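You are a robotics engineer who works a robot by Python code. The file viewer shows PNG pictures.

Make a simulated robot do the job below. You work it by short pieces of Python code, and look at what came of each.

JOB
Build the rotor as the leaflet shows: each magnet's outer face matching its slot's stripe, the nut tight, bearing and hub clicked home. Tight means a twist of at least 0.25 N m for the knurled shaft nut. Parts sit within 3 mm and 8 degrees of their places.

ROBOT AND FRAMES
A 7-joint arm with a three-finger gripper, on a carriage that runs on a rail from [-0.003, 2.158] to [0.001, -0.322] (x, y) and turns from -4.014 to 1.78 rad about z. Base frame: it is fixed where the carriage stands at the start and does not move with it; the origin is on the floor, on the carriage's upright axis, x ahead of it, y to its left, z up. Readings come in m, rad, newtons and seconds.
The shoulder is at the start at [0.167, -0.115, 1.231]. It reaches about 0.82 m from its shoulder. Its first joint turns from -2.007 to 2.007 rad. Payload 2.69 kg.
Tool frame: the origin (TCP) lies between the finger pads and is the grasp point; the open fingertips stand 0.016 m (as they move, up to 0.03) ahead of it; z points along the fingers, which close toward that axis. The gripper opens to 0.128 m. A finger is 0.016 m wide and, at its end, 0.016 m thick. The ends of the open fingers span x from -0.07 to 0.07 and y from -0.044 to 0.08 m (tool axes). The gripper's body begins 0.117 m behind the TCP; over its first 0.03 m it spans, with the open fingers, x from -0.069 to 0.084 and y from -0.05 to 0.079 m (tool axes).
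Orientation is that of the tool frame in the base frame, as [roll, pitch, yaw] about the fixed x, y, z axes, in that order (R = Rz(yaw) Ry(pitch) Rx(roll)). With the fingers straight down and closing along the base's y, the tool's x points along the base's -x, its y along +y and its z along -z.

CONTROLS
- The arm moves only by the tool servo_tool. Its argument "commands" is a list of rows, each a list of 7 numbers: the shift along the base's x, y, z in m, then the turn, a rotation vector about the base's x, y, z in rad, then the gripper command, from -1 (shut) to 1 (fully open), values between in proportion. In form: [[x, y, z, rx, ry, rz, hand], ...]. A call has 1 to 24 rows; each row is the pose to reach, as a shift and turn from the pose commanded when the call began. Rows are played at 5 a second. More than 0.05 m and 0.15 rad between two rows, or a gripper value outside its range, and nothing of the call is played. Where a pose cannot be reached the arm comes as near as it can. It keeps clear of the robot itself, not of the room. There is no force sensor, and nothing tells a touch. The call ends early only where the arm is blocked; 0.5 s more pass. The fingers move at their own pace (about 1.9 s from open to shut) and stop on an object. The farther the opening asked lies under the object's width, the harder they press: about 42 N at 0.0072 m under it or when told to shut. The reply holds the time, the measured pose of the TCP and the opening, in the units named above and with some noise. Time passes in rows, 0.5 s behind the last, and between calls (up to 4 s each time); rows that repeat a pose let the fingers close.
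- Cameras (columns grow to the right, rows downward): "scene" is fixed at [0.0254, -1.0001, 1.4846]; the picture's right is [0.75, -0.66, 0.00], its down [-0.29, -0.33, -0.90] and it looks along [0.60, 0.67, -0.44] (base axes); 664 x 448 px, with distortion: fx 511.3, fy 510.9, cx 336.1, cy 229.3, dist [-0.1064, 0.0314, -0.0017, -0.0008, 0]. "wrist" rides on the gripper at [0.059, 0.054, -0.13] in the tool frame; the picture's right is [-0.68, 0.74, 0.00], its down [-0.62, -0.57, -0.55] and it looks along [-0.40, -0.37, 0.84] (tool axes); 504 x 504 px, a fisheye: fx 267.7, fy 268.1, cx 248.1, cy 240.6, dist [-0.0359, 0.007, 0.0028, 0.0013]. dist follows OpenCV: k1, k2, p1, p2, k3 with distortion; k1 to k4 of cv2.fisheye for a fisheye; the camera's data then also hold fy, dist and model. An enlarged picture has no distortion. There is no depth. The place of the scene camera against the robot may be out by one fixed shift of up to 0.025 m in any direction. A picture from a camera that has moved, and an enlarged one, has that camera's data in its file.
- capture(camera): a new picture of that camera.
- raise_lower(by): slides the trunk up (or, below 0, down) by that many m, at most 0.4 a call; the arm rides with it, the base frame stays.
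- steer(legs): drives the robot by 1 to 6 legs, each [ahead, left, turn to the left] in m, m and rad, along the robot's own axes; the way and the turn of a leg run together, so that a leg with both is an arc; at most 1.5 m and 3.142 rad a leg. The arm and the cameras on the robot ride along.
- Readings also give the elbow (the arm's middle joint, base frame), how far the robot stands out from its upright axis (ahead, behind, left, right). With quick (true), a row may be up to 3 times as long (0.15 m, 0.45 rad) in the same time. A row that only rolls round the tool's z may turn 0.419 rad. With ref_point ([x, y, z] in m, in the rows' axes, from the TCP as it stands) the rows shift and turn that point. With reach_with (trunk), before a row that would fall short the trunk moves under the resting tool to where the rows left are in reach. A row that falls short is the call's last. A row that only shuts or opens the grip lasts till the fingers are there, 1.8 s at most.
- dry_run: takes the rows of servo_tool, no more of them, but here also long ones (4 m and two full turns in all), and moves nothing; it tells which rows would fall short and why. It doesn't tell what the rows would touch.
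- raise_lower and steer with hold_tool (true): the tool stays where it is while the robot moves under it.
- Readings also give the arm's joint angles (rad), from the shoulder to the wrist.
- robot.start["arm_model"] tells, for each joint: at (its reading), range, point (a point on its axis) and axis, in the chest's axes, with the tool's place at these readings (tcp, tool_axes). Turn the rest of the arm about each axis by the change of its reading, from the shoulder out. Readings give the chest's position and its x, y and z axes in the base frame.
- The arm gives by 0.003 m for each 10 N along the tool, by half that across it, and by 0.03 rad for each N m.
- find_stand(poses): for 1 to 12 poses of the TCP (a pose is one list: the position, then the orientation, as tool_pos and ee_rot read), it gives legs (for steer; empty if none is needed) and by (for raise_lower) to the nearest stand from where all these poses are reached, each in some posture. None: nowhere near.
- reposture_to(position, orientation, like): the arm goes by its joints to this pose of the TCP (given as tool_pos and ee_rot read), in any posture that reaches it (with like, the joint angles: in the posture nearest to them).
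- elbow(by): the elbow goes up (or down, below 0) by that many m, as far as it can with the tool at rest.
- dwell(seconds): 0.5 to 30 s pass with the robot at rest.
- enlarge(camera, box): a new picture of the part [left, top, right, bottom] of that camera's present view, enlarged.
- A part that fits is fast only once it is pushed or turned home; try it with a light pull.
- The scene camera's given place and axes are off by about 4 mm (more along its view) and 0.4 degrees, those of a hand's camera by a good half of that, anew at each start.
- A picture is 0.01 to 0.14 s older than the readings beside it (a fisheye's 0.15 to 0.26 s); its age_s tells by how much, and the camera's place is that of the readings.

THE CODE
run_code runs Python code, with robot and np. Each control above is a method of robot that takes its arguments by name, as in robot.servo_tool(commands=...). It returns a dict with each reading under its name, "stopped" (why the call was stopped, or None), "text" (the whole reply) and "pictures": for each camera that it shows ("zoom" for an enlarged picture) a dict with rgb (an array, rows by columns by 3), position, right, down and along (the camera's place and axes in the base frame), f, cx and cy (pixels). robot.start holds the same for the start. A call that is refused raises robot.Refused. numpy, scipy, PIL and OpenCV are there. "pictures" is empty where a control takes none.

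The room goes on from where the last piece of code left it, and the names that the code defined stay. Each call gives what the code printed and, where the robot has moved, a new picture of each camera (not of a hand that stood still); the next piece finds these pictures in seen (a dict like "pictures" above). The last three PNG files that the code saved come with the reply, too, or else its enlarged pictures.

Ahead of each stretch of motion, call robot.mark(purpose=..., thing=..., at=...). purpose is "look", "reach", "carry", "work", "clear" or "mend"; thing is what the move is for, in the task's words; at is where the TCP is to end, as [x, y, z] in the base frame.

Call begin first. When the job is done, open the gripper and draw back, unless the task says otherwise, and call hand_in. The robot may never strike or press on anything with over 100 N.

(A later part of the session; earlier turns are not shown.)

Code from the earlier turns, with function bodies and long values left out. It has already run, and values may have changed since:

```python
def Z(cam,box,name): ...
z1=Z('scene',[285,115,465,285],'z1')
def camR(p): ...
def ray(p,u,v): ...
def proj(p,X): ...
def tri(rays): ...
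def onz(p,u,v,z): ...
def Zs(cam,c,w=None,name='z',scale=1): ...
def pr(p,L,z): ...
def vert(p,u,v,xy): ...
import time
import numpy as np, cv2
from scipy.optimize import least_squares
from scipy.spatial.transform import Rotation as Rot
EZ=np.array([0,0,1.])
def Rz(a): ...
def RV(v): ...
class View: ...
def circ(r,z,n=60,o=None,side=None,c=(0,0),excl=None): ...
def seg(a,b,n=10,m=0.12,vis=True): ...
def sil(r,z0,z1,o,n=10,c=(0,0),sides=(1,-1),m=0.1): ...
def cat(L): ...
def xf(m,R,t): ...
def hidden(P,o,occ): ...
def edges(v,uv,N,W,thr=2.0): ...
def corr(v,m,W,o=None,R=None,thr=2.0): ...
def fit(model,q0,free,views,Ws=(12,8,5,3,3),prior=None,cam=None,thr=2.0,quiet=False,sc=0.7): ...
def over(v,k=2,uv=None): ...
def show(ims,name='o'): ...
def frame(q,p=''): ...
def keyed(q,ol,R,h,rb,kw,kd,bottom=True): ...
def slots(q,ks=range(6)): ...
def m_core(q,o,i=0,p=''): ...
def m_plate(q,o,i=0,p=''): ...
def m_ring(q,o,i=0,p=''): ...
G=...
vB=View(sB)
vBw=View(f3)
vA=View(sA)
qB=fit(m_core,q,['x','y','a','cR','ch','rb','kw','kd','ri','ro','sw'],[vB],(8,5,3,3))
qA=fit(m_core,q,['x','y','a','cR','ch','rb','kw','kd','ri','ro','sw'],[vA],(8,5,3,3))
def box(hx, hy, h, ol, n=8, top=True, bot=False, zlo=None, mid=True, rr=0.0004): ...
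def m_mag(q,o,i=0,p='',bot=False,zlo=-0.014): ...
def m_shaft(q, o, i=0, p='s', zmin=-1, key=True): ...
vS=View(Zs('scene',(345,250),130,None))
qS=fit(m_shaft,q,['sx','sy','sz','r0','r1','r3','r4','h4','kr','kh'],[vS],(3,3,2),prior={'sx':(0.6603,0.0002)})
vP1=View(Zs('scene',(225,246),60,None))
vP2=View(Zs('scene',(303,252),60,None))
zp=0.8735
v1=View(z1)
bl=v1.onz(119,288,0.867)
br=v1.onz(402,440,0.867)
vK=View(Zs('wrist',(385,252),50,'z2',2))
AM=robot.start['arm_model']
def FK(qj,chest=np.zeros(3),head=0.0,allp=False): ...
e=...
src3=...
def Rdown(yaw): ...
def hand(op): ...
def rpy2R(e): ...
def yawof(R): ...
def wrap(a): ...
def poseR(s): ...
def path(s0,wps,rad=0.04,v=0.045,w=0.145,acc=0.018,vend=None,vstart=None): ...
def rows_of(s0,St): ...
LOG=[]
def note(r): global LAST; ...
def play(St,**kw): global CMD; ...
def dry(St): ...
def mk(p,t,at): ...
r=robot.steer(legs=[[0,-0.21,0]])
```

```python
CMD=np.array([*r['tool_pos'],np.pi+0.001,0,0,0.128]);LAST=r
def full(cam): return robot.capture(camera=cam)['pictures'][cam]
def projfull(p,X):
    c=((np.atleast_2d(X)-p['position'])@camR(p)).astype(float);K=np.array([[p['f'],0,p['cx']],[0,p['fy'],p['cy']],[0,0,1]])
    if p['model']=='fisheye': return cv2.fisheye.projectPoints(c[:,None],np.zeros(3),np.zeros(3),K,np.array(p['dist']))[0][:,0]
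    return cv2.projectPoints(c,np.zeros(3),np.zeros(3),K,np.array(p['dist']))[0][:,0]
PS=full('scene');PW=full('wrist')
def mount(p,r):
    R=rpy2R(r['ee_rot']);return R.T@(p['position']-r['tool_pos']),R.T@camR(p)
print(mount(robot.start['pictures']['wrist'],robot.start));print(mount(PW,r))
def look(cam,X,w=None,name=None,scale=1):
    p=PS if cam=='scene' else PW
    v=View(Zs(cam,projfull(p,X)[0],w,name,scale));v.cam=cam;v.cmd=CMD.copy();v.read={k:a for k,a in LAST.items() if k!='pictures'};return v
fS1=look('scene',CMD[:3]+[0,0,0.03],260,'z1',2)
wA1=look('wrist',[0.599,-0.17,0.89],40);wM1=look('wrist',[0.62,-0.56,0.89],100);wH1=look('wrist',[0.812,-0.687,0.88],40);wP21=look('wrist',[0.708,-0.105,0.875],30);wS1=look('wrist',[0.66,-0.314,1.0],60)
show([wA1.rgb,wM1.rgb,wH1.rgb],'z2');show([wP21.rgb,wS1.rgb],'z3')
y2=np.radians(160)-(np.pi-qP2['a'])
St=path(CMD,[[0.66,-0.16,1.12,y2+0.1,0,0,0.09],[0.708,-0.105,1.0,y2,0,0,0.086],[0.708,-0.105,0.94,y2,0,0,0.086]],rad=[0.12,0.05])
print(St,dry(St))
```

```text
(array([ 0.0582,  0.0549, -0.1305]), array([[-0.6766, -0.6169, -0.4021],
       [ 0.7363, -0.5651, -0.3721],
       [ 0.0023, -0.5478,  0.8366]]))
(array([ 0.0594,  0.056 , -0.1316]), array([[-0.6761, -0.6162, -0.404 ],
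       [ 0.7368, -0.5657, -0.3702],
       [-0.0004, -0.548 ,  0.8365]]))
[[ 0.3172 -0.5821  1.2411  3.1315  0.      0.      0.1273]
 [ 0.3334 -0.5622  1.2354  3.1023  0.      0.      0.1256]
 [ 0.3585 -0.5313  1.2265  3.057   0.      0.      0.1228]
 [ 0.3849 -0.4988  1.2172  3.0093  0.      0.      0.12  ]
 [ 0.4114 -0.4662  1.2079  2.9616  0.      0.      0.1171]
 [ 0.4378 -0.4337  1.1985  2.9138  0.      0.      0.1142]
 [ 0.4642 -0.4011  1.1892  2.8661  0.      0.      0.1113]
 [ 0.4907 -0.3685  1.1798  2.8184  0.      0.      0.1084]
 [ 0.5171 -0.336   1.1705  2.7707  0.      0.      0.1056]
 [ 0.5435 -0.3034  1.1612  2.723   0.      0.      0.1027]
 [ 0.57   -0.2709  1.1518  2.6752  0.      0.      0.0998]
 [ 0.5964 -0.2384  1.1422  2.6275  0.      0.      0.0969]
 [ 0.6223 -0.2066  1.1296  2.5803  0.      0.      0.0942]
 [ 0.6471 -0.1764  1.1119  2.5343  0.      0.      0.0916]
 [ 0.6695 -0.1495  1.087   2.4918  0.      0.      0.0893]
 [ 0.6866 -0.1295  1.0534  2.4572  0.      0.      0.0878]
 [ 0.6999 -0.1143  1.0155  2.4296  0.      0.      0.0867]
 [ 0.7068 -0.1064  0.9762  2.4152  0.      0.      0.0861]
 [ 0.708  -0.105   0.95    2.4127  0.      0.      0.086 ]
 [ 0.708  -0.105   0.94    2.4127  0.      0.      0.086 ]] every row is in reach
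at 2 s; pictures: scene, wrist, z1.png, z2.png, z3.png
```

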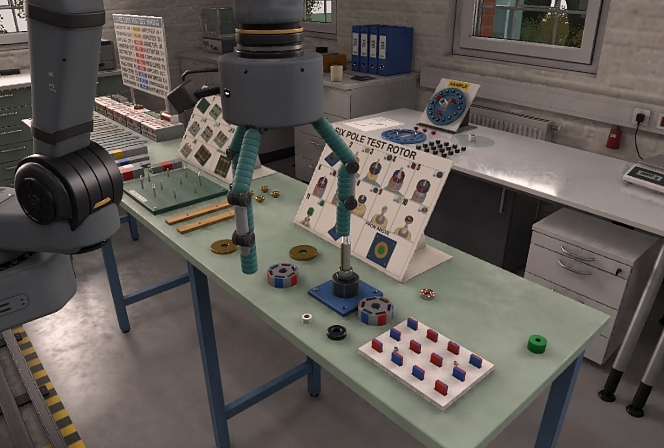

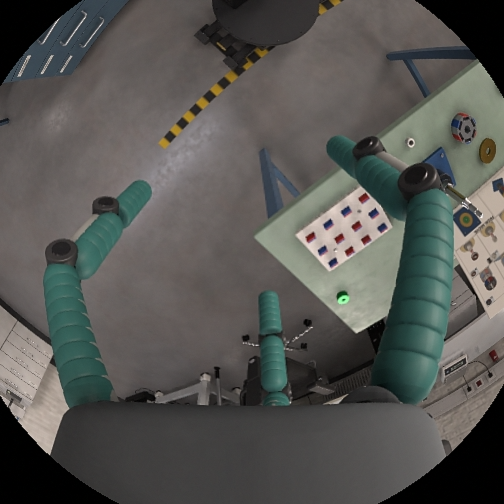

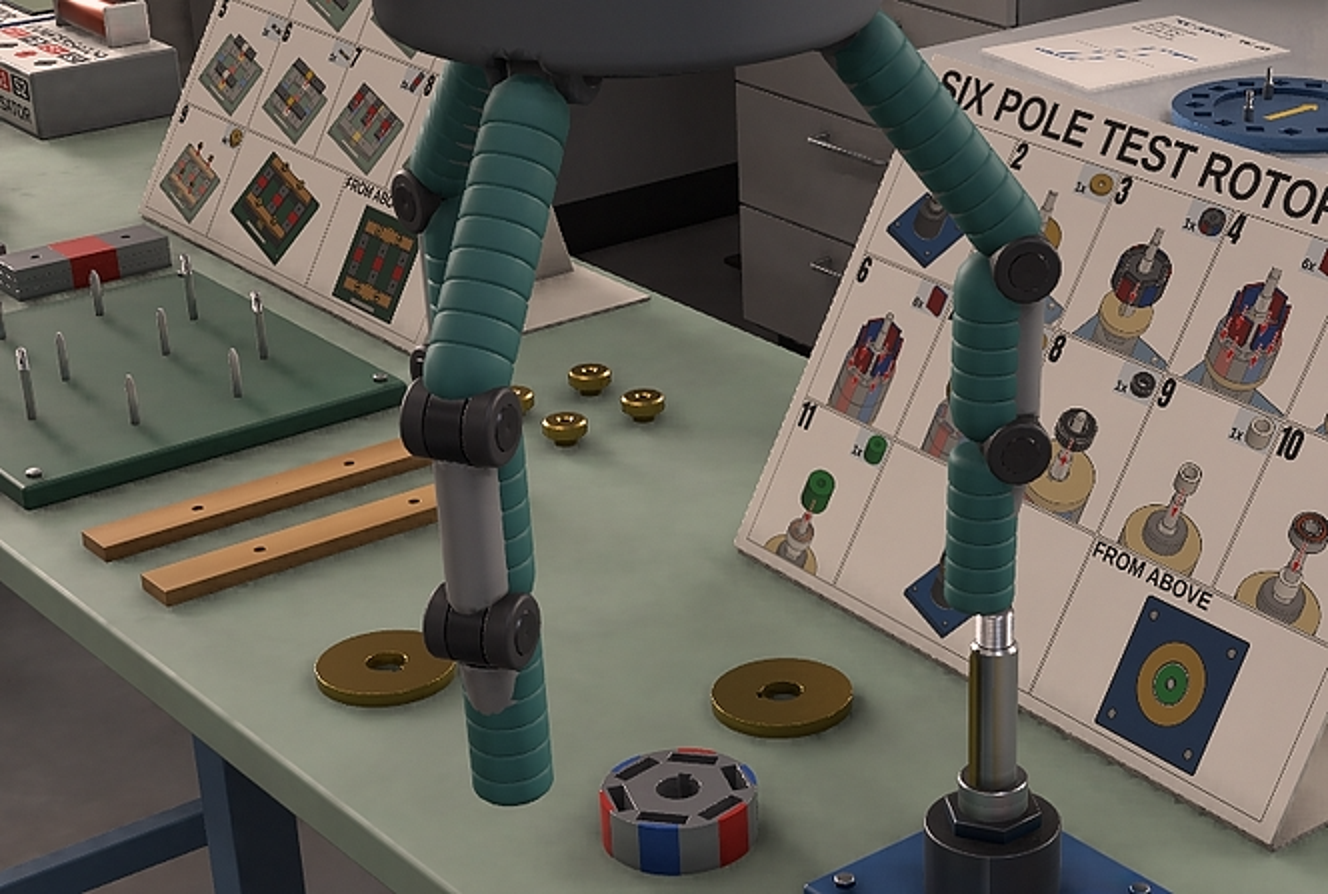

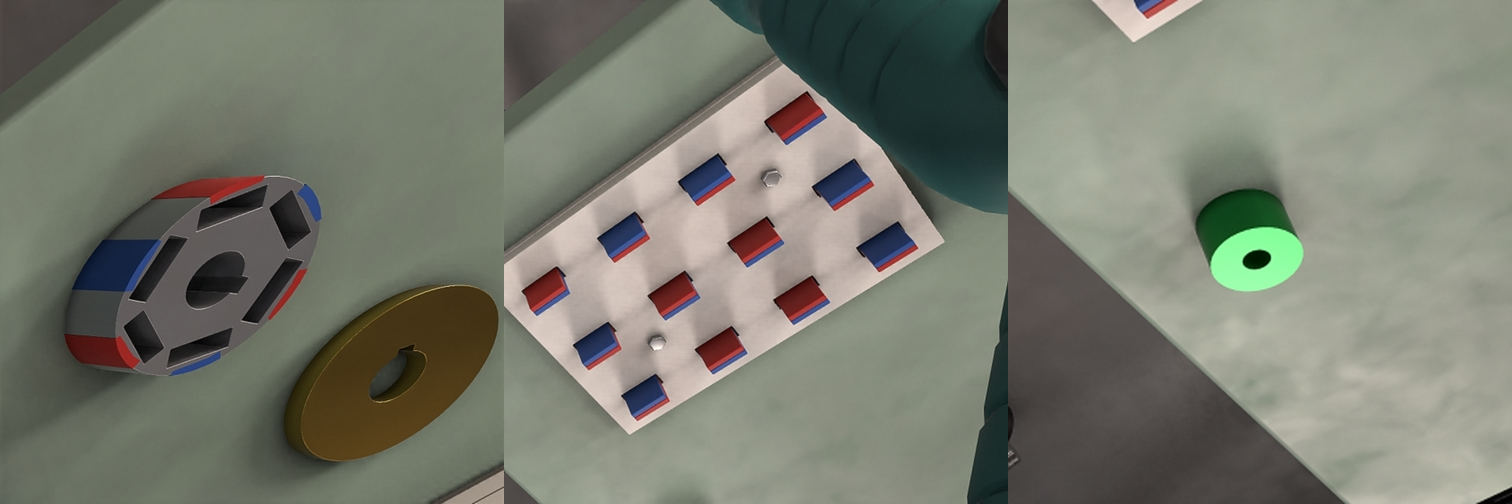

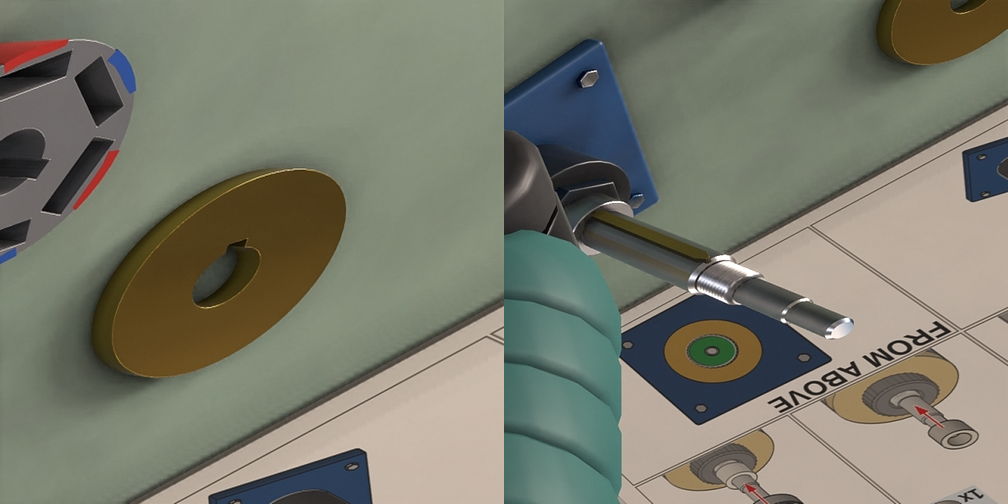

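```python
mk('reach','end plate',[0.708,-0.105,0.896])
r=play(St)
PW=r['pictures']['wrist'];print(mount(PW,r))
def fresh():
    global PW
    PW=full('wrist');return PW
fresh();print(mount(PW,r))
wP2=look('wrist',[0.708,-0.105,0.875],130,'z1',2)
sP2=look('scene',[0.708,-0.105,0.91],100,'z2',2)
```

```text
t 6.8 stop=None pos [ 0.7053 -0.1039  0.9406] err mm [-2.7  1.1  0.6] mrad [-3. -1. -3.] open 0.0855 q [-0.229, 0.093, 1.222, 0.92, -0.326, 1.173, 0.55] chest z 1.251
Traceback (most recent call last):
  File "code17", line 4, in <module>
    PW=r['pictures']['wrist'];print(mount(PW,r))
       ~~~~~~~~~~~~~^^^^^^^^^
KeyError: 'wrist'
at 7 s; pictures: scene, wrist
```

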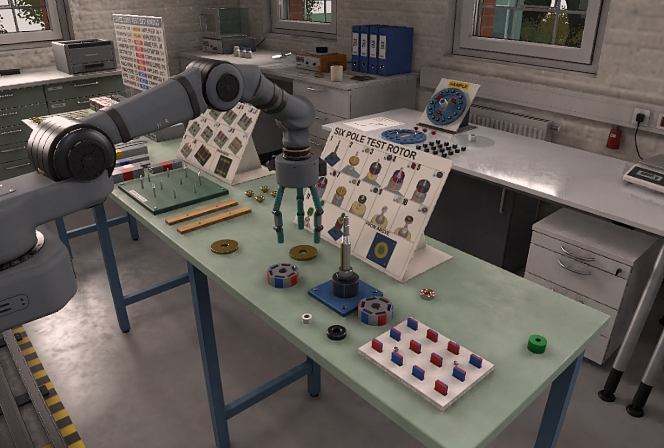

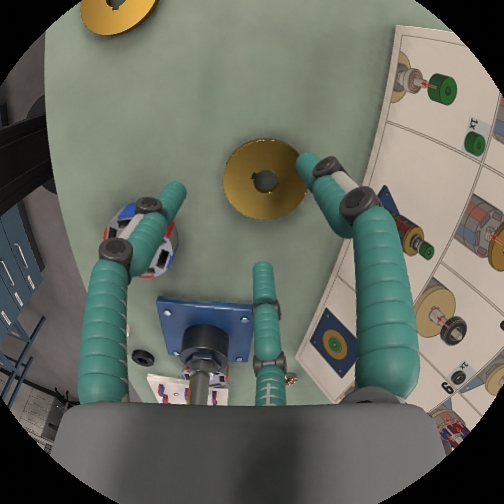

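```python
def fresh():
    global PW
    PW=full('wrist');return PW
fresh();print(PW['position'],mount(PW,r));print(seen['wrist']['position'])
wP2=look('wrist',[0.708,-0.105,0.875],110,None)
wF=View(Zs('wrist',(245,215),190,'z1',2))
sP2=look('scene',[0.708,-0.105,0.91],100,'z2',2)
wP1=look('wrist',[0.575,0.05,0.875],90);wS2=look('wrist',[0.66,-0.314,0.89],120);wN2=look('wrist',[0.55,-0.38,0.88],60)
show([wP2.rgb,wP1.rgb,wS2.rgb],'z3')
print(wP2.o,wP1.o,wS2.o)
```

```text
[ 0.6978 -0.0239  1.071 ] (array([ 0.0586,  0.0543, -0.1307]), array([[-0.6763, -0.6165, -0.4031],
       [ 0.7366, -0.5652, -0.3713],
       [ 0.0011, -0.5481,  0.8364]]))
[ 0.6978 -0.0239  1.071 ]
[ 0.6978 -0.0239  1.071 ] [ 0.6978 -0.0239  1.071 ] [ 0.6978 -0.0239  1.071 ]
at 7 s; pictures: z1.png, z2.png, z3.png
```

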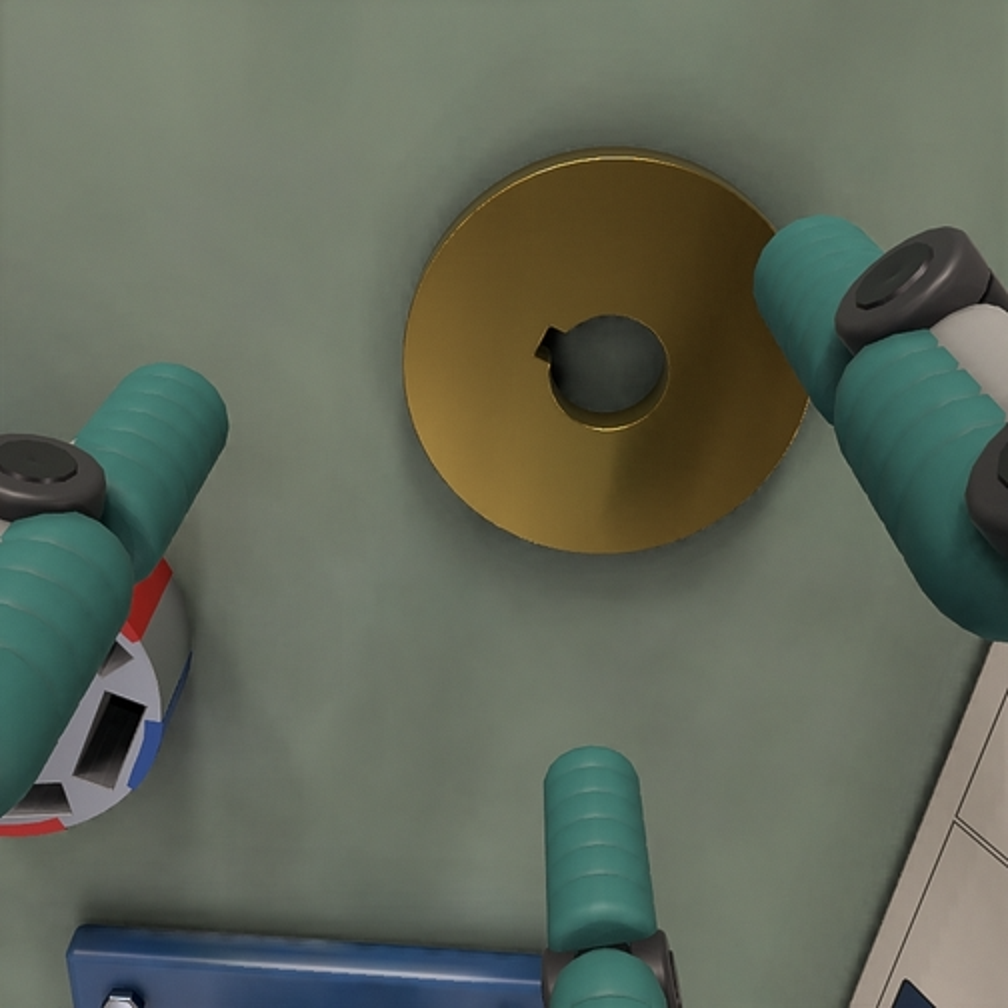

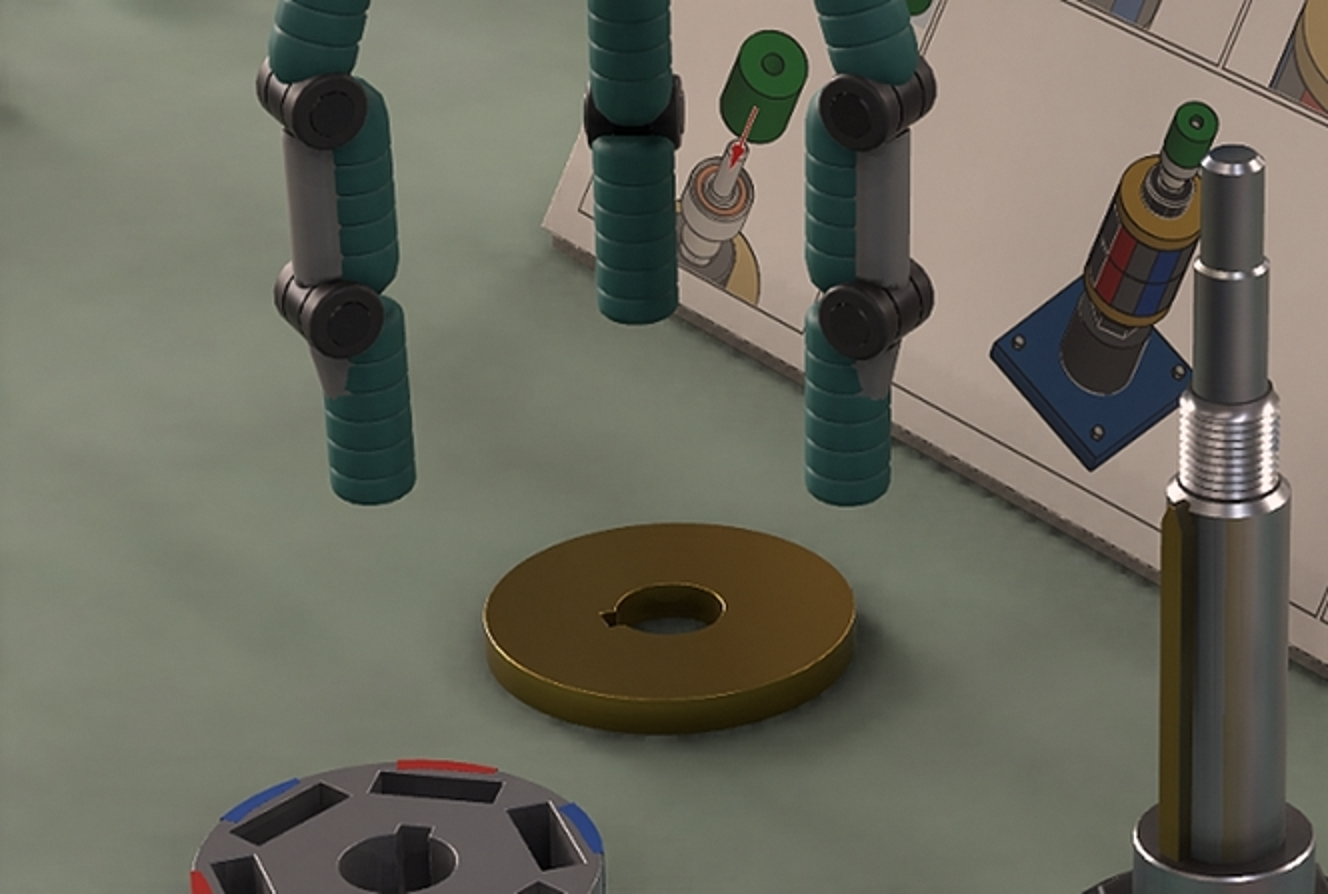

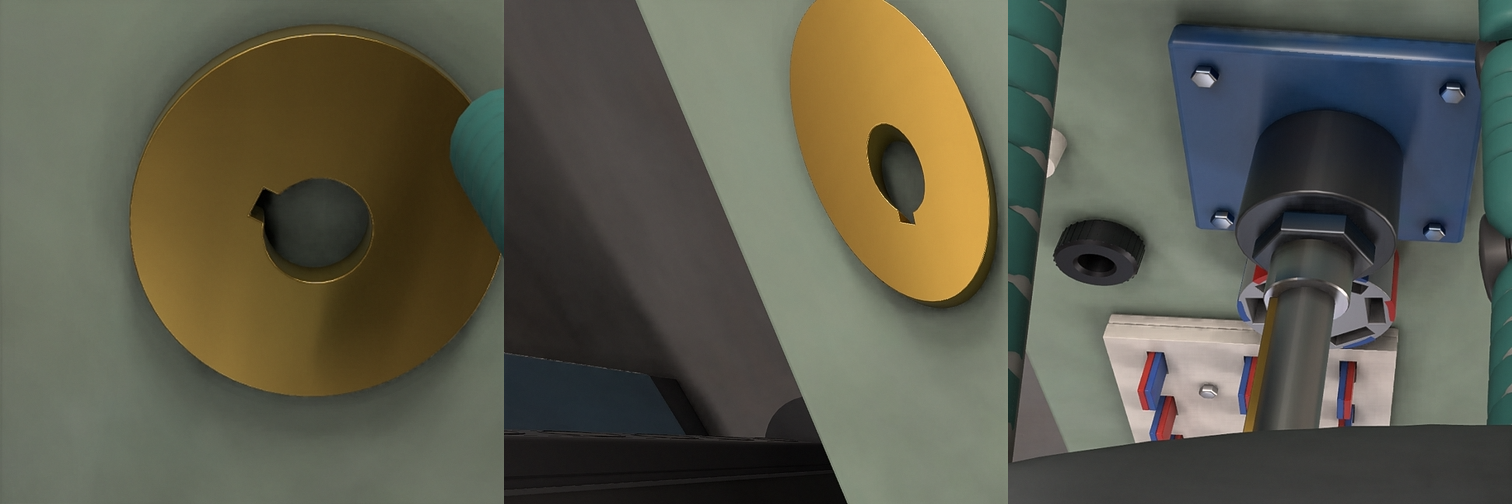

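```python
src4=r'''
def fsil(c,rf,ol,fil=0.002,L=0.024,n=12):
    # upright finger with its end at z=0 and a filleted rim
    A=sil(rf,fil+0.001,L,ol,n,c=np.array(c),m=0.02)
    a=np.arange(40)*2*np.pi/40;u=np.stack([np.cos(a),np.sin(a),0*a],1);C=u*(rf-fil)+[c[0],c[1],fil]
    d=ol-C;d/=np.linalg.norm(d,axis=1,keepdims=True);k=(d*u).sum(1);th=np.arctan2(k,d[:,2])
    nn=u*np.cos(th)[:,None]-EZ*np.sin(th)[:,None]
    return cat([A,(C+nn*fil,np.stack([-np.sin(a),np.cos(a),0*a],1),k>0.03)])
def m_fing(q,o,i=0,p='f',L=0.024):
    # origin on the axis at the tips; x toward the single finger; z up
    R,t=frame(q,p);ol=R.T@(o-t);M=[]
    for k in range(3):
        rr=q['fr']+q.get('fd%d'%k,0);a=k*2*np.pi/3
        M.append(fsil((rr*np.cos(a),rr*np.sin(a)),q['rf'],ol,q['fil'],L))
    return xf(cat(M),R,t)
'''
open('vt.py','a').write(src4);exec(src4)
wF.teal=False;sP2.teal=False
q=dict(G,fx=0.7053,fy=-0.1039,fz=0.914,fa=y2-np.pi/2,fr=0.051,rf=0.008,fil=0.002,ftx=0,fty=0)
q=fit(m_fing,q,['fx','fy','fz'],[wF],(15,10,6))
qFw=fit(m_fing,q,['fx','fy','fz','fa','rf','fil'],[wF],(6,4,3))
qFw2=fit(m_fing,qFw,['fx','fy','fz','fa','rf','fil','ftx','fty'],[wF],(3,3))
show(over(wF),'z1')
print(wF.proj([[0.7053,-0.1039,0.914]]))
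mf=lambda q,o,i:m_fing(q,o,i,L=0.016)
c=sP2.onz(370/2,484/2,0.912);d=sP2.onz(847/2,486/2,0.912);e=sP2.onz(637/2,303/2,0.912);m=(c+d+e)/3;print(m,[np.linalg.norm(a-m) for a in(c,d,e)])
q=fit(mf,dict(qFw,fx=m[0],fy=m[1],fz=0.912),['fx','fy','fa','fr'],[sP2],(8,5))
qFs=fit(mf,q,['fx','fy','fa','fr','rf','fil'],[sP2],(4,3))
show(over(sP2),'z2')
G.update(ch=0.024,rb=0.0100,kw=0.0028,kd=0.0128,ri=0.0224,ro=0.030,sw=0.0111,prb=0.010,pkw=0.0028,pkd=0.0128,ph=0.007)
c=wP2.onz(318,230,0.877)
q=fit(m_plate,dict(G,x=c[0],y=c[1],z=0.877,a=2.76),['x','y','z'],[wP2],(12,8))
qP2w=fit(m_plate,q,['x','y','z','a','ph','prb','pkw','pkd'],[wP2],(5,3,3))
show(over(wP2),'z3')
```

```text
fx=705.90(0.05) fy=-106.10(0.09) fz=909.42(0.23) | 115/127 med 0.32
fx=705.92(0.06) fy=-106.13(0.10) fz=908.82(1.82) fa=840.66(1.37) rf=7.93(0.06) fil=2.49(2.44) | 118/127 med 0.25
fx=705.95(0.07) fy=-106.24(0.17) fz=905.47(3.12) fa=841.65(2.25) rf=7.95(0.05) fil=6.65(3.90) ftx=-9.98(9.07) fty=-4.86(7.40) | 122/128 med 0.23
[[260.158  256.0265]]
[ 0.7064 -0.0944  0.912 ] [np.float64(0.0512324442498659), np.float64(0.051349854536628235), np.float64(0.051650907337427776)]
fx=705.16(0.13) fy=-96.38(0.16) fa=840.73(1.86) fr=50.89(0.09) | 121/131 med 0.28
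fx=704.99(0.60) fy=-96.60(0.79) fa=840.65(1.91) fr=50.87(0.10) rf=7.81(0.08) fil=2.58(1.06) | 122/131 med 0.19
x=719.83(0.05) y=-99.48(0.08) z=868.12(0.22) | 111/133 med 0.82
x=719.96(0.05) y=-99.76(0.10) z=867.52(0.24) a=2771.08(9.81) ph=9.32(0.50) prb=10.16(0.06) pkw=2.92(0.10) pkd=12.93(0.13) | 131/133 med 0.20
at 7 s; pictures: z1.png, z2.png, z3.png
```

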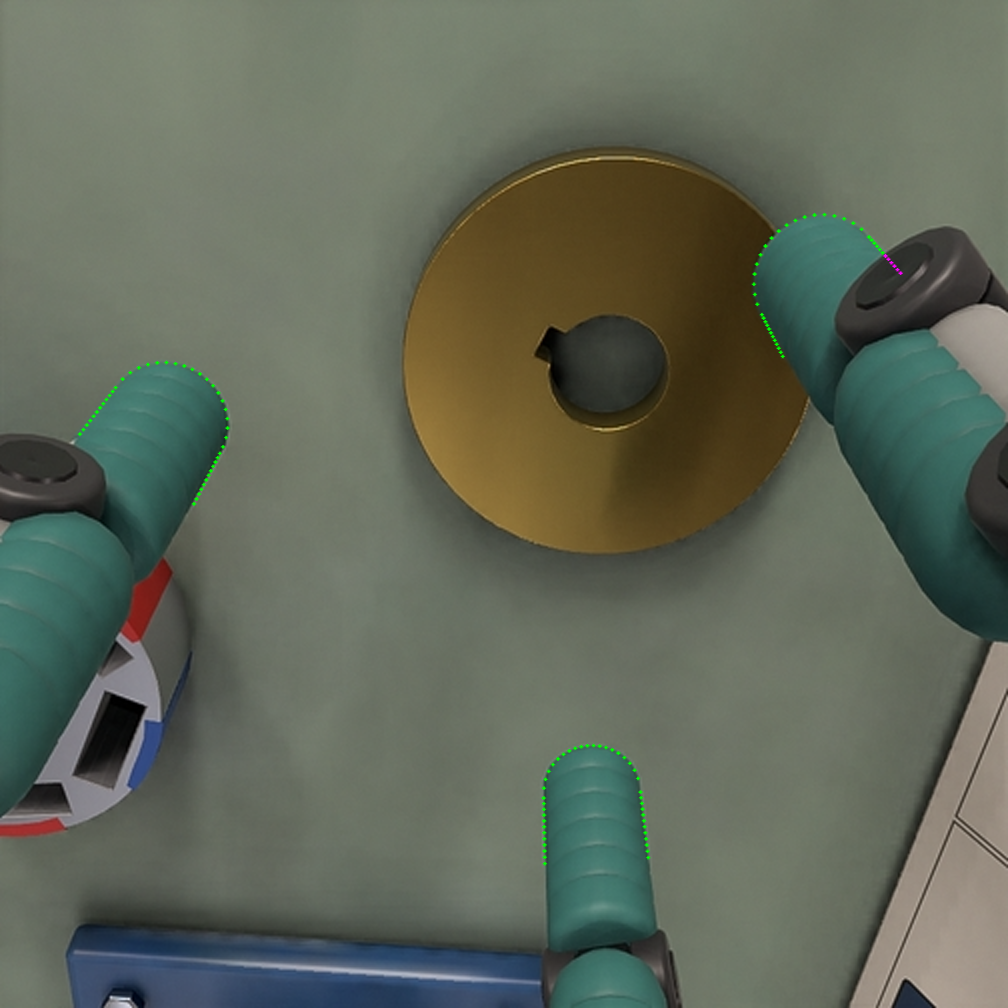

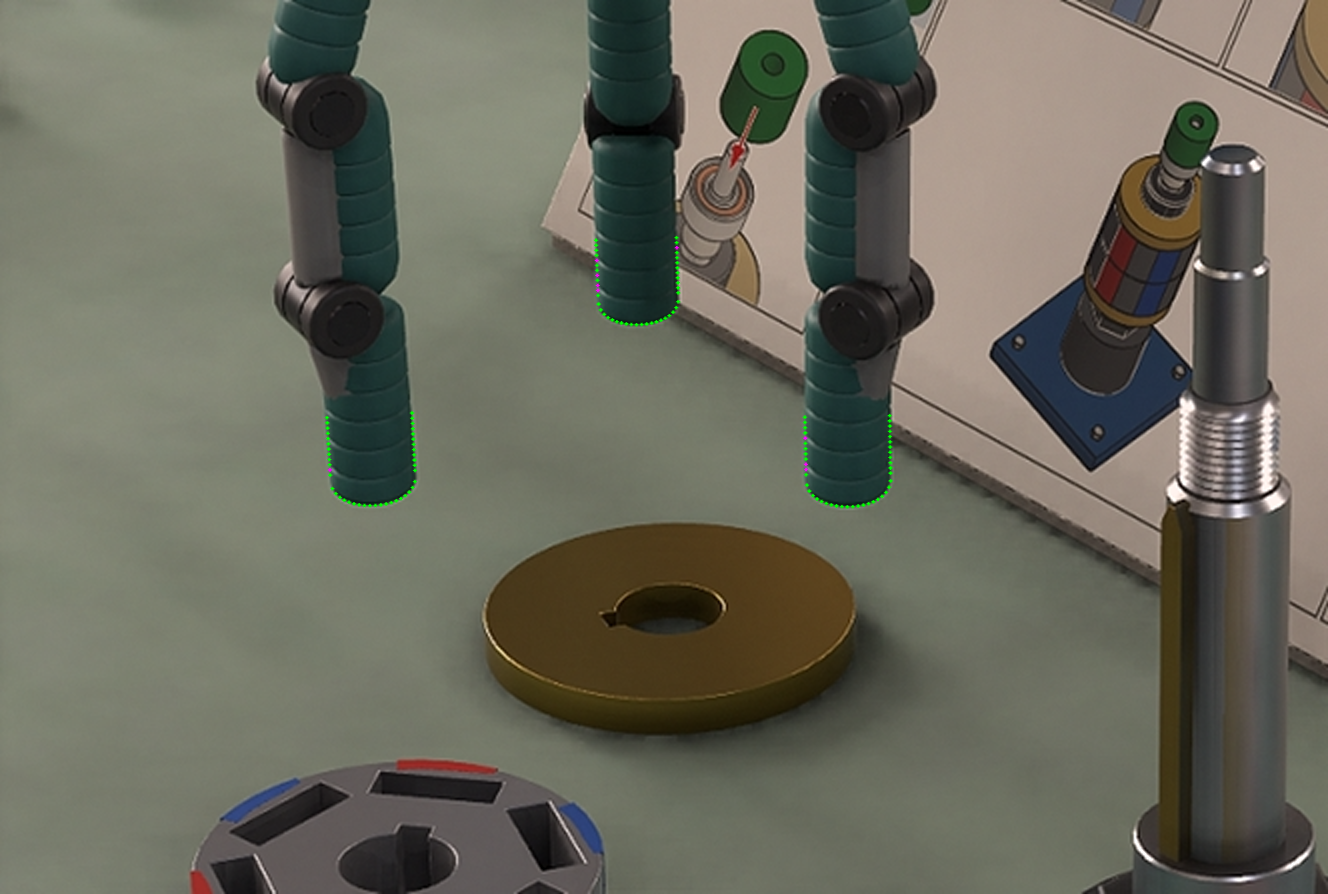

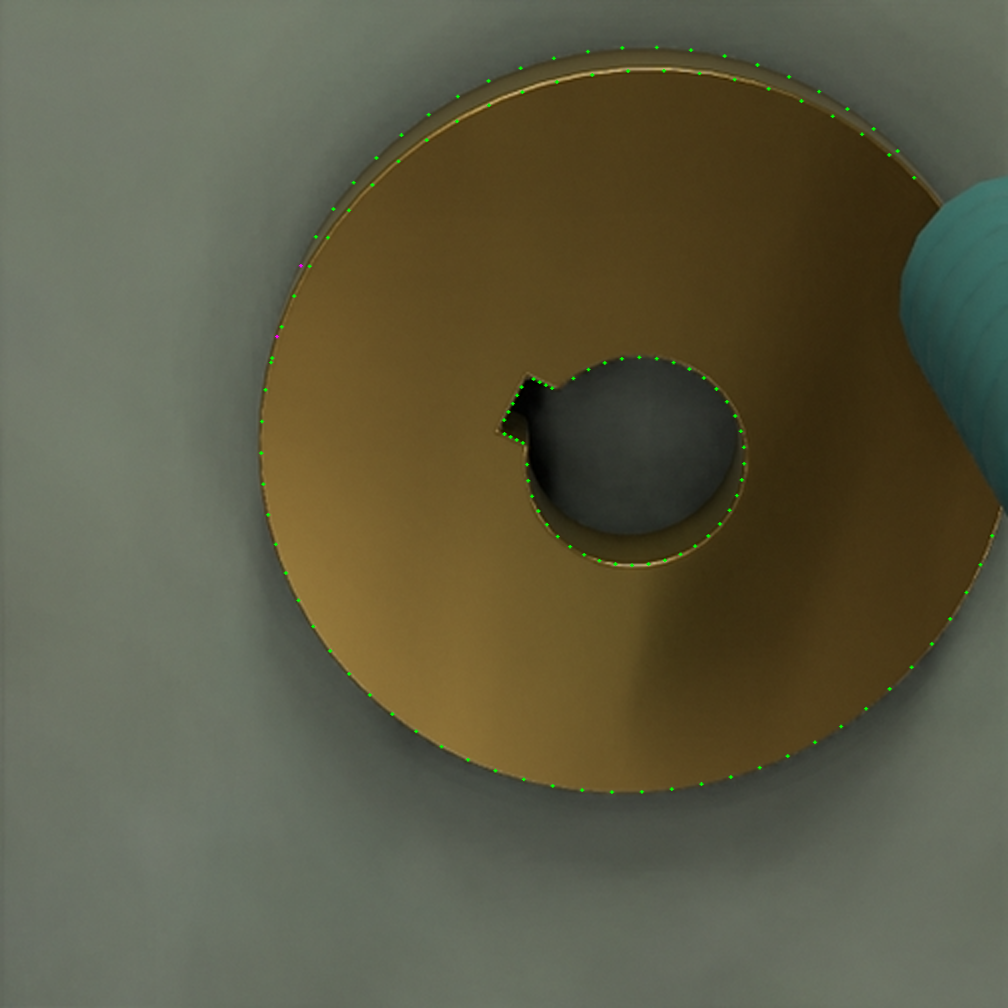

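```python
vP1.name='P1'
items=[(vA,'s','A'),(vB,'s','B'),(vP1,'s','P'),(vP2,'s','Q'),(vS,'s','S'),(sP2,'s','F'),(vBw,0,'B'),(vK,0,'S'),(wA1,1,'A'),(wP21,1,'Q'),(wS1,1,'S'),(wP2,2,'Q'),(wP1,2,'P'),(wF,2,'F'),(wS2,2,'S')]
def camf(q,i,v,items=items):
    k=items[i][1]
    if k=='s': return v.o0+[q['cx'],q['cy'],q['cz']],RV([q['cu'],q['cv'],q['cw']])@v.R0
    return v.o0+v.R0@[q['wx'],q['wy'],q['wz']]+[q['n%d%s'%(k,a)] for a in 'xyz'],RV([q['n%d%s'%(k,a)] for a in 'uvw'])@v.R0@RV([q['wu'],q['wv'],q['ww']])
def modf(q,o,i,items=items):
    k=items[i][2];q=dict(q,Az=q['tz']+q['ch'],Bz=q['tz']+q['ch'],Pz=q['tz']+q['ph'],Qz=q['tz']+q['ph'],pR=q['cR'],prb=q['rb'],pkw=q['kw'],pkd=q['kd'])
    if k in'AB': return m_core(q,o,i,k)
    if k in'PQ': return m_plate(q,o,i,k)
    if k=='S': return m_shaft(q,o,i)
    return m_fing(q,o,i,L=0.016)
s=1.014;C0=vA.o0
def sc2(q,p=''): return C0+(np.array([q[p+'x'],q[p+'y'],q[p+'z']])-C0)*s
sh0=np.array([0.7199,-0.0997,0.8635])+[0.0004,-0.0014,0]-sc2(qP2);print(sh0)
Q=dict(G,cR=0.036,ch=0.0247,ph=0.0076,rb=0.0102,kw=0.0029,kd=0.0131,ri=0.0231,ro=0.03086,sw=0.0114,tz=0.856,cx=sh0[0],cy=sh0[1],cz=sh0[2],cu=0,cv=0,cw=0,wx=0,wy=0,wz=0,wu=0,wv=0,ww=0)
for k in range(3): Q.update({'n%d%s'%(k,a):0. for a in 'xyzuvw'})
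for n,qq in(('A',qA),('B',qB),('P',qP1),('Q',qP2)):
    X=sc2(qq)+sh0;Q.update({n+'x':X[0],n+'y':X[1],n+'a':qq['a']})
X=sc2(qS,'s')+sh0;Q.update(sx=X[0],sy=X[1],sz=X[2],sa=np.pi,r0=0.0147,r1=0.0097,r3=0.0059,r4=0.0049,h4=0.122,kr=0.0125,kh=0.0024)
Q.update({k:qFw[k] for k in('fx','fy','fz','fa','fr','rf')},fil=0.002,fz=0.9094)
ims=[]
for i,(v,a,b) in enumerate(items):
    o,R=camf(Q,i,v);m=modf(Q,o,i);ims.append(cv2.resize(over(v,1,v.proj(m[0][m[2]],o,R)),(400,400 if v.rgb.shape[1]==504 else 270)))
show(ims[:5],'z1');show(ims[5:10],'z2');show(ims[10:],'z3')
```

```text
[-0.0001 -0.0111 -0.0014]
at 7 s; pictures: z1.png, z2.png, z3.png
```

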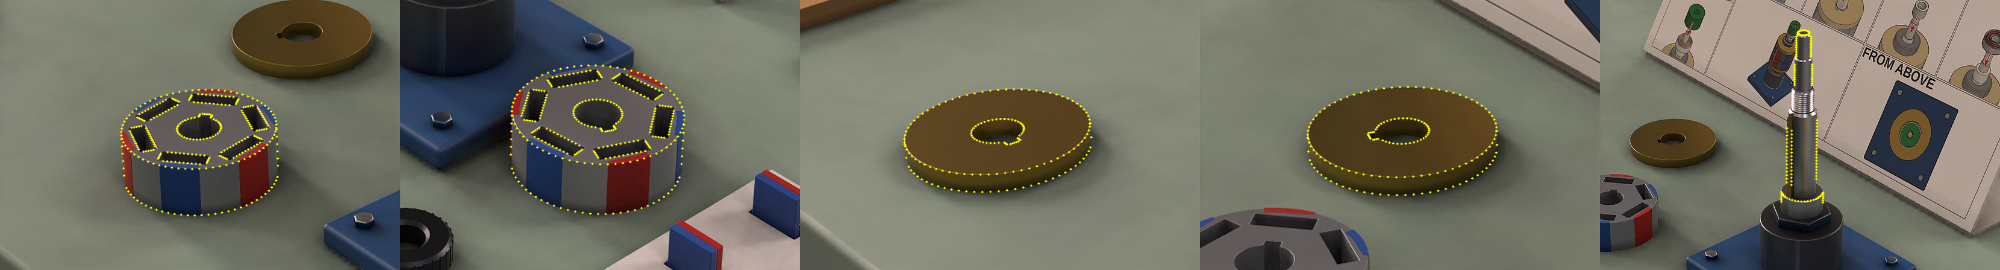

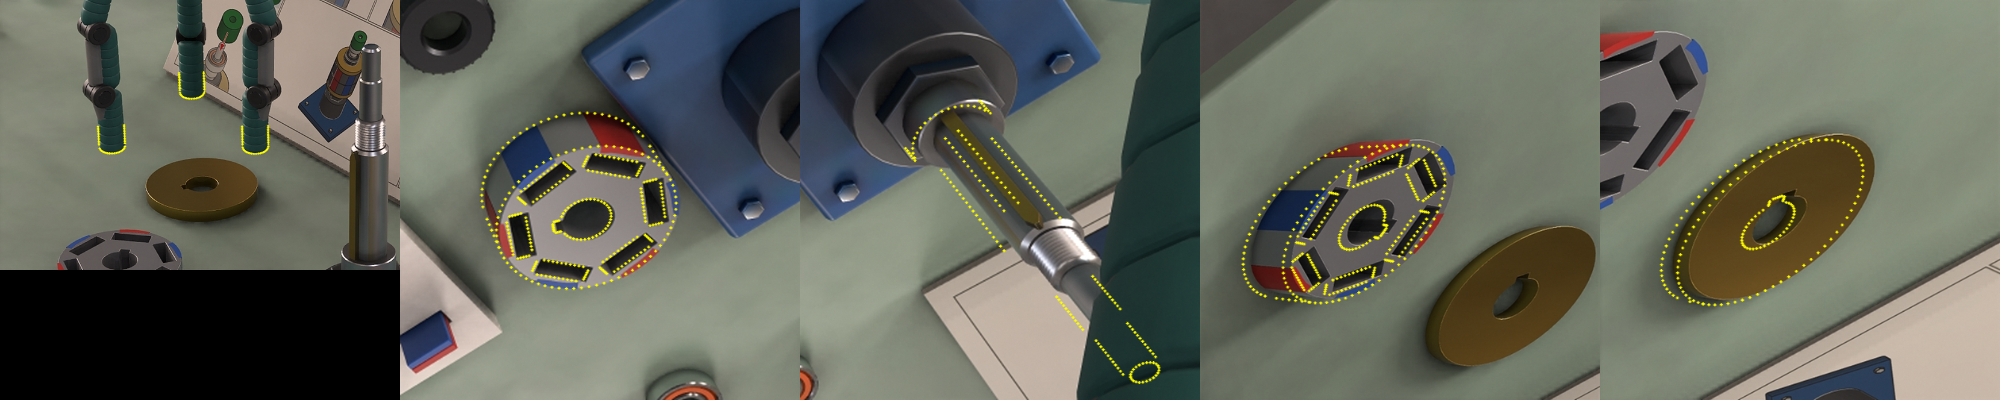

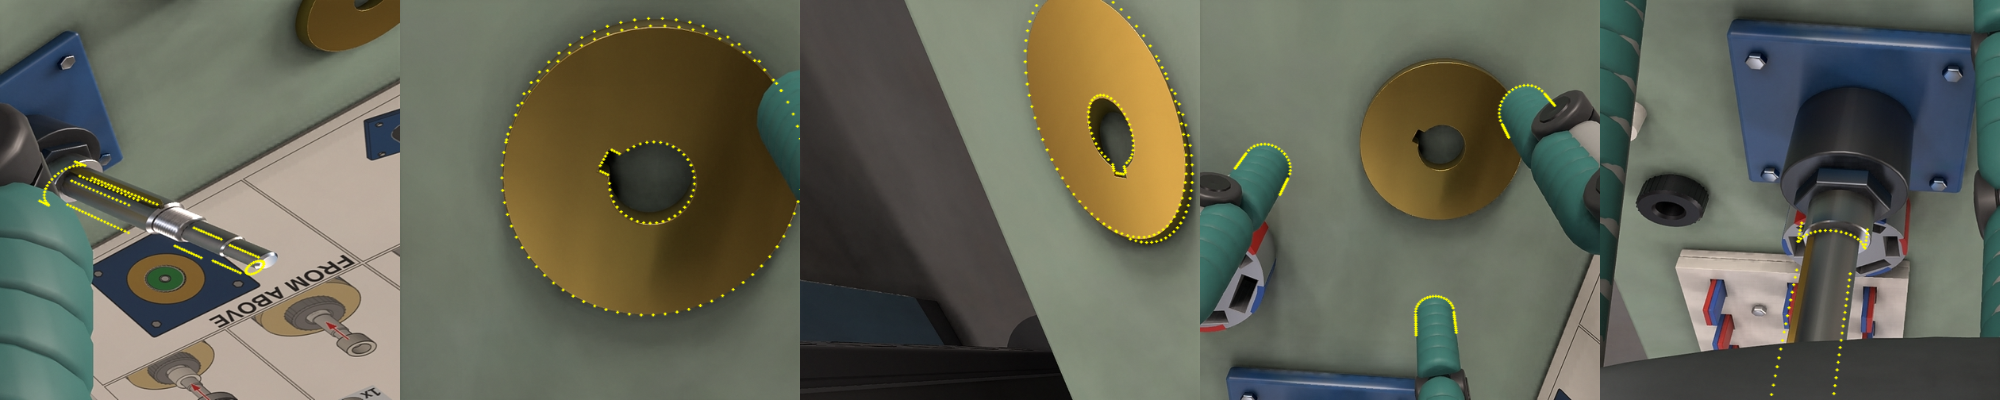

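```python
for it in items:
    if it[2]=='S' and it[1]!='s': it[0].teal=True
mk_=np.zeros((504,504),bool);mk_[420:]=True;wS2._m=wS2.mask|mk_
# per-view rough alignment gives points for a first solve
man={7:[('s',0.0,(405/2,336/2))],10:[('s','h4',(842-504,328))]}
obs=[]
for i,(v,a,b) in enumerate(items):
    if b=='S' and a!='s': continue
    p={'S':'s','F':'f'}.get(b,b)
    qq=fit(lambda q,o,j:modf(q,o,i),Q,[p+'x',p+'y'],[v],(25,16,10,6,4) if a!='s' else (4,3),cam=lambda q,j,v:camf(q,i,v))
    z={'A':'ch','B':'ch','P':'ph','Q':'ph'}.get(b);o,R=camf(qq,i,v)
    X=[qq[p+'x'],qq[p+'y'],qq['tz']+qq[z] if z else qq[p+'z']+(qq['h4'] if b=='S' else 0)];obs.append((i,v.proj(X,o,R)[0]))
obs.append((10,np.array([842-504,328.])))
prior={**{'w'+a:(0,0.002) for a in 'xyz'},**{'w'+a:(0,0.003) for a in 'uvw'},**{'c'+a:(0,0.02) for a in 'xyz'},**{'c'+a:(0,0.006) for a in 'uvw'},
 **{'n%d%s'%(k,a):(0,0.0005) for k in range(3) for a in 'xyz'},**{'n%d%s'%(k,a):(0,0.001) for k in range(3) for a in 'uvw'},'fx':(0.7055,0.0006),'fy':(-0.1043,0.0006),'fz':(0.9405-0.028,0.002)}
free=list(prior)+['tz','Ax','Ay','Bx','By','Px','Py','Qx','Qy','sx','sy','sz']
def rs(x):
    q=dict(Q);q.update(zip(free,x));r=[]
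    for i,uv in obs:
        v,a,b=items[i];p={'S':'s','F':'f'}.get(b,b);z={'A':'ch','B':'ch','P':'ph','Q':'ph'}.get(b);o,R=camf(q,i,v)
        X=[q[p+'x'],q[p+'y'],q['tz']+q[z] if z else q[p+'z']+(q['h4'] if b=='S' else 0)];r+=list(v.proj(X,o,R)[0]-uv)
    return np.array(r+[(q[k]-m)/s for k,(m,s) in prior.items()])
sol=least_squares(rs,[Q[k] for k in free],x_scale=1e-3);Q1=dict(Q);Q1.update(zip(free,sol.x));print(sol.fun.round(1));print({k:round(Q1[k]*1e3,1) for k in free})
```

```text
Ax=607.17(0.05) Ay=-168.19(0.06) | 342/344 med 0.14
Bx=666.77(0.04) By=-410.40(0.04) | 332/344 med 0.15
Px=585.91(0.06) Py=60.40(0.08) | 150/156 med 0.30
Qx=720.24(0.07) Qy=-101.18(0.07) | 146/157 med 0.27
sx=669.18(0.19) sy=-315.50(0.20) | 148/154 med 0.19
fx=706.70(0.13) fy=-105.28(0.17) | 125/131 med 0.23
Bx=667.56(0.05) By=-409.46(0.04) | 337/344 med 0.35
Ax=607.48(0.06) Ay=-164.33(0.04) | 335/344 med 0.20
Qx=721.09(0.09) Qy=-96.80(0.06) | 151/156 med 0.34
Qx=720.36(0.05) Qy=-101.18(0.05) | 105/133 med 0.88
Px=585.67(0.08) Py=59.55(0.08) | 130/141 med 0.65
fx=705.91(0.05) fy=-106.10(0.07) | 123/127 med 0.27
[-0.2 -0.5  0.2  0.3  0.2  0.3  0.  -0.2 -0.1  0.1 -0.3 -0.1  0.2 -0.3 -0.4  0.1  0.1  0.2 -0.1  0.  -0.1 -0.2  0.2  0.   0.1  0.1  0.1 -0.1 -0.7
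  0.1 -0.7  0.3 -0.2 -0.3 -0.2  0.1 -0.6 -0.4 -0.   0.5 -0.1  0.3 -0.6 -0.1 -0.2  0.3  0.4  0.6  0.1  0.4 -0.7 -0.2 -0.6  0.2  0.2 -0.1 -0.1 -0.3
 -0.5]
{'wx': np.float64(0.1), 'wy': np.float64(-0.2), 'wz': np.float64(-1.4), 'wu': np.float64(0.4), 'wv': np.float64(-2.2), 'ww': np.float64(0.9), 'cx': np.float64(-3.8), 'cy': np.float64(-6.7), 'cz': np.float64(-3.5), 'cu': np.float64(0.4), 'cv': np.float64(-3.4), 'cw': np.float64(-2.5), 'n0x': np.float64(-0.0), 'n0y': np.float64(0.3), 'n0z': np.float64(-0.1), 'n1x': np.float64(0.1), 'n1y': np.float64(-0.3), 'n1z': np.float64(-0.1), 'n2x': np.float64(-0.1), 'n2y': np.float64(0.2), 'n2z': np.float64(0.2), 'n0u': np.float64(0.6), 'n0v': np.float64(0.1), 'n0w': np.float64(0.4), 'n1u': np.float64(-0.7), 'n1v': np.float64(-0.2), 'n1w': np.float64(-0.6), 'n2u': np.float64(0.2), 'n2v': np.float64(0.2), 'n2w': np.float64(-0.1), 'fx': np.float64(705.4), 'fy': np.float64(-104.5), 'fz': np.float64(911.5), 'tz': np.float64(857.8), 'Ax': np.float64(606.3), 'Ay': np.float64(-166.8), 'Bx': np.float64(665.1), 'By': np.float64(-408.9), 'Px': np.float64(585.6), 'Py': np.float64(60.9), 'Qx': np.float64(719.7), 'Qy': np.float64(-99.8), 'sx': np.float64(671.5), 'sy': np.float64(-309.5), 'sz': np.float64(926.2)}
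at 7 s; pictures: none, as the robot has not moved
```

```python
Q1.update(sx=0.6685,sy=-0.3132,sz=0.9285)
t0=time.time()
idx=[i for i,it in enumerate(items) if it[2]=='S']
Q1=fit(lambda q,o,j:modf(q,o,idx[j]),Q1,['sx','sy','sz'],[items[i][0] for i in idx],(12,8,5),cam=lambda q,j,v:camf(q,idx[j],v))
geo=['cR','ch','ph','rb','kw','kd','ri','ro','sw','Aa','Ba','Pa','Qa','sa','r0','r1','r3','r4','h4','kr','kh','fa']
Q2=fit(modf,Q1,free+geo,[it[0] for it in items],(5,3,3),prior=prior,cam=camf)
print(time.time()-t0)
show([over(items[i][0],1.3) for i in (7,10,14)],'z1');show([over(items[i][0],1.3) for i in (8,11,12)],'z2')
```

```text
sx=668.88(0.08) sy=-312.30(0.04) sz=927.92(0.11) | 143/154 med 0.40 ; 98/114 med 0.44 ; 66/163 med 1.60 ; 13/49 med 2.90
wx=0.12(0.38) wy=-0.31(0.50) wz=-1.87(0.64) wu=0.33(0.53) wv=-1.96(0.58) ww=1.25(0.68) cx=-2.32(0.90) cy=-6.05(0.76) cz=-0.22(1.03) cu=-1.84(0.46) cv=-1.43(0.48) cw=-1.89(0.78) n0x=0.03(0.23) n0y=0.65(0.22) n0z=0.11(0.23) n1x=0.12(0.23) n1y=-0.66(0.22) n1z=-0.11(0.23) n2x=-0.11(0.23) n2y=0.19(0.23) n2z=0.08(0.23) n0u=0.99(0.44) n0v=-0.22(0.40) n0w=1.01(0.44) n1u=-0.91(0.43) n1v=0.42(0.41) n1w=-1.01(0.42) n2u=-0.17(0.45) n2v=0.02(0.47) n2w=-0.24(0.44) fx=705.43(0.28) fy=-104.55(0.28) fz=911.14(0.72) tz=857.33(0.73) Ax=606.47(0.29) Ay=-166.66(0.30) Bx=666.10(0.33) By=-408.05(0.29) Px=585.44(0.36) Py=61.23(0.36) Qx=719.83(0.29) Qy=-99.70(0.28) sx=670.21(0.31) sy=-311.16(0.28) sz=927.31(0.74) cR=35.88(0.03) ch=24.79(0.08) ph=7.51(0.07) rb=10.27(0.03) kw=2.92(0.06) kd=13.10(0.08) ri=23.05(0.04) ro=30.84(0.04) sw=11.41(0.04) Aa=678.74(2.10) Ba=-1990.39(1.94) Pa=-1581.57(12.90) Qa=2775.48(9.17) sa=3147.62(6.33) r0=14.90(0.11) r1=9.85(0.05) r3=6.00(0.08) r4=4.83(0.08) h4=122.39(0.24) kr=12.47(0.14) kh=2.41(0.06) fa=839.23(1.40) | 339/344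 med 0.16 ; 332/344 med 0.16 ; 149/156 med 0.26 ; 149/156 med 0.31 ; 148/154 med 0.24 ; 125/131 med 0.32 ; 335/344 med 0.28 ; 106/114 med 0.17 ; 338/344 med 0.15 ; 141/156 med 0.25 ; 161/163 med 0.17 ; 124/134 med 0.43 ; 142/142 med 0.32 ; 123/127 med 0.33 ; 44/51 med 0.34
56.79917502403259
at 7 s; pictures: z1.png, z2.png
```

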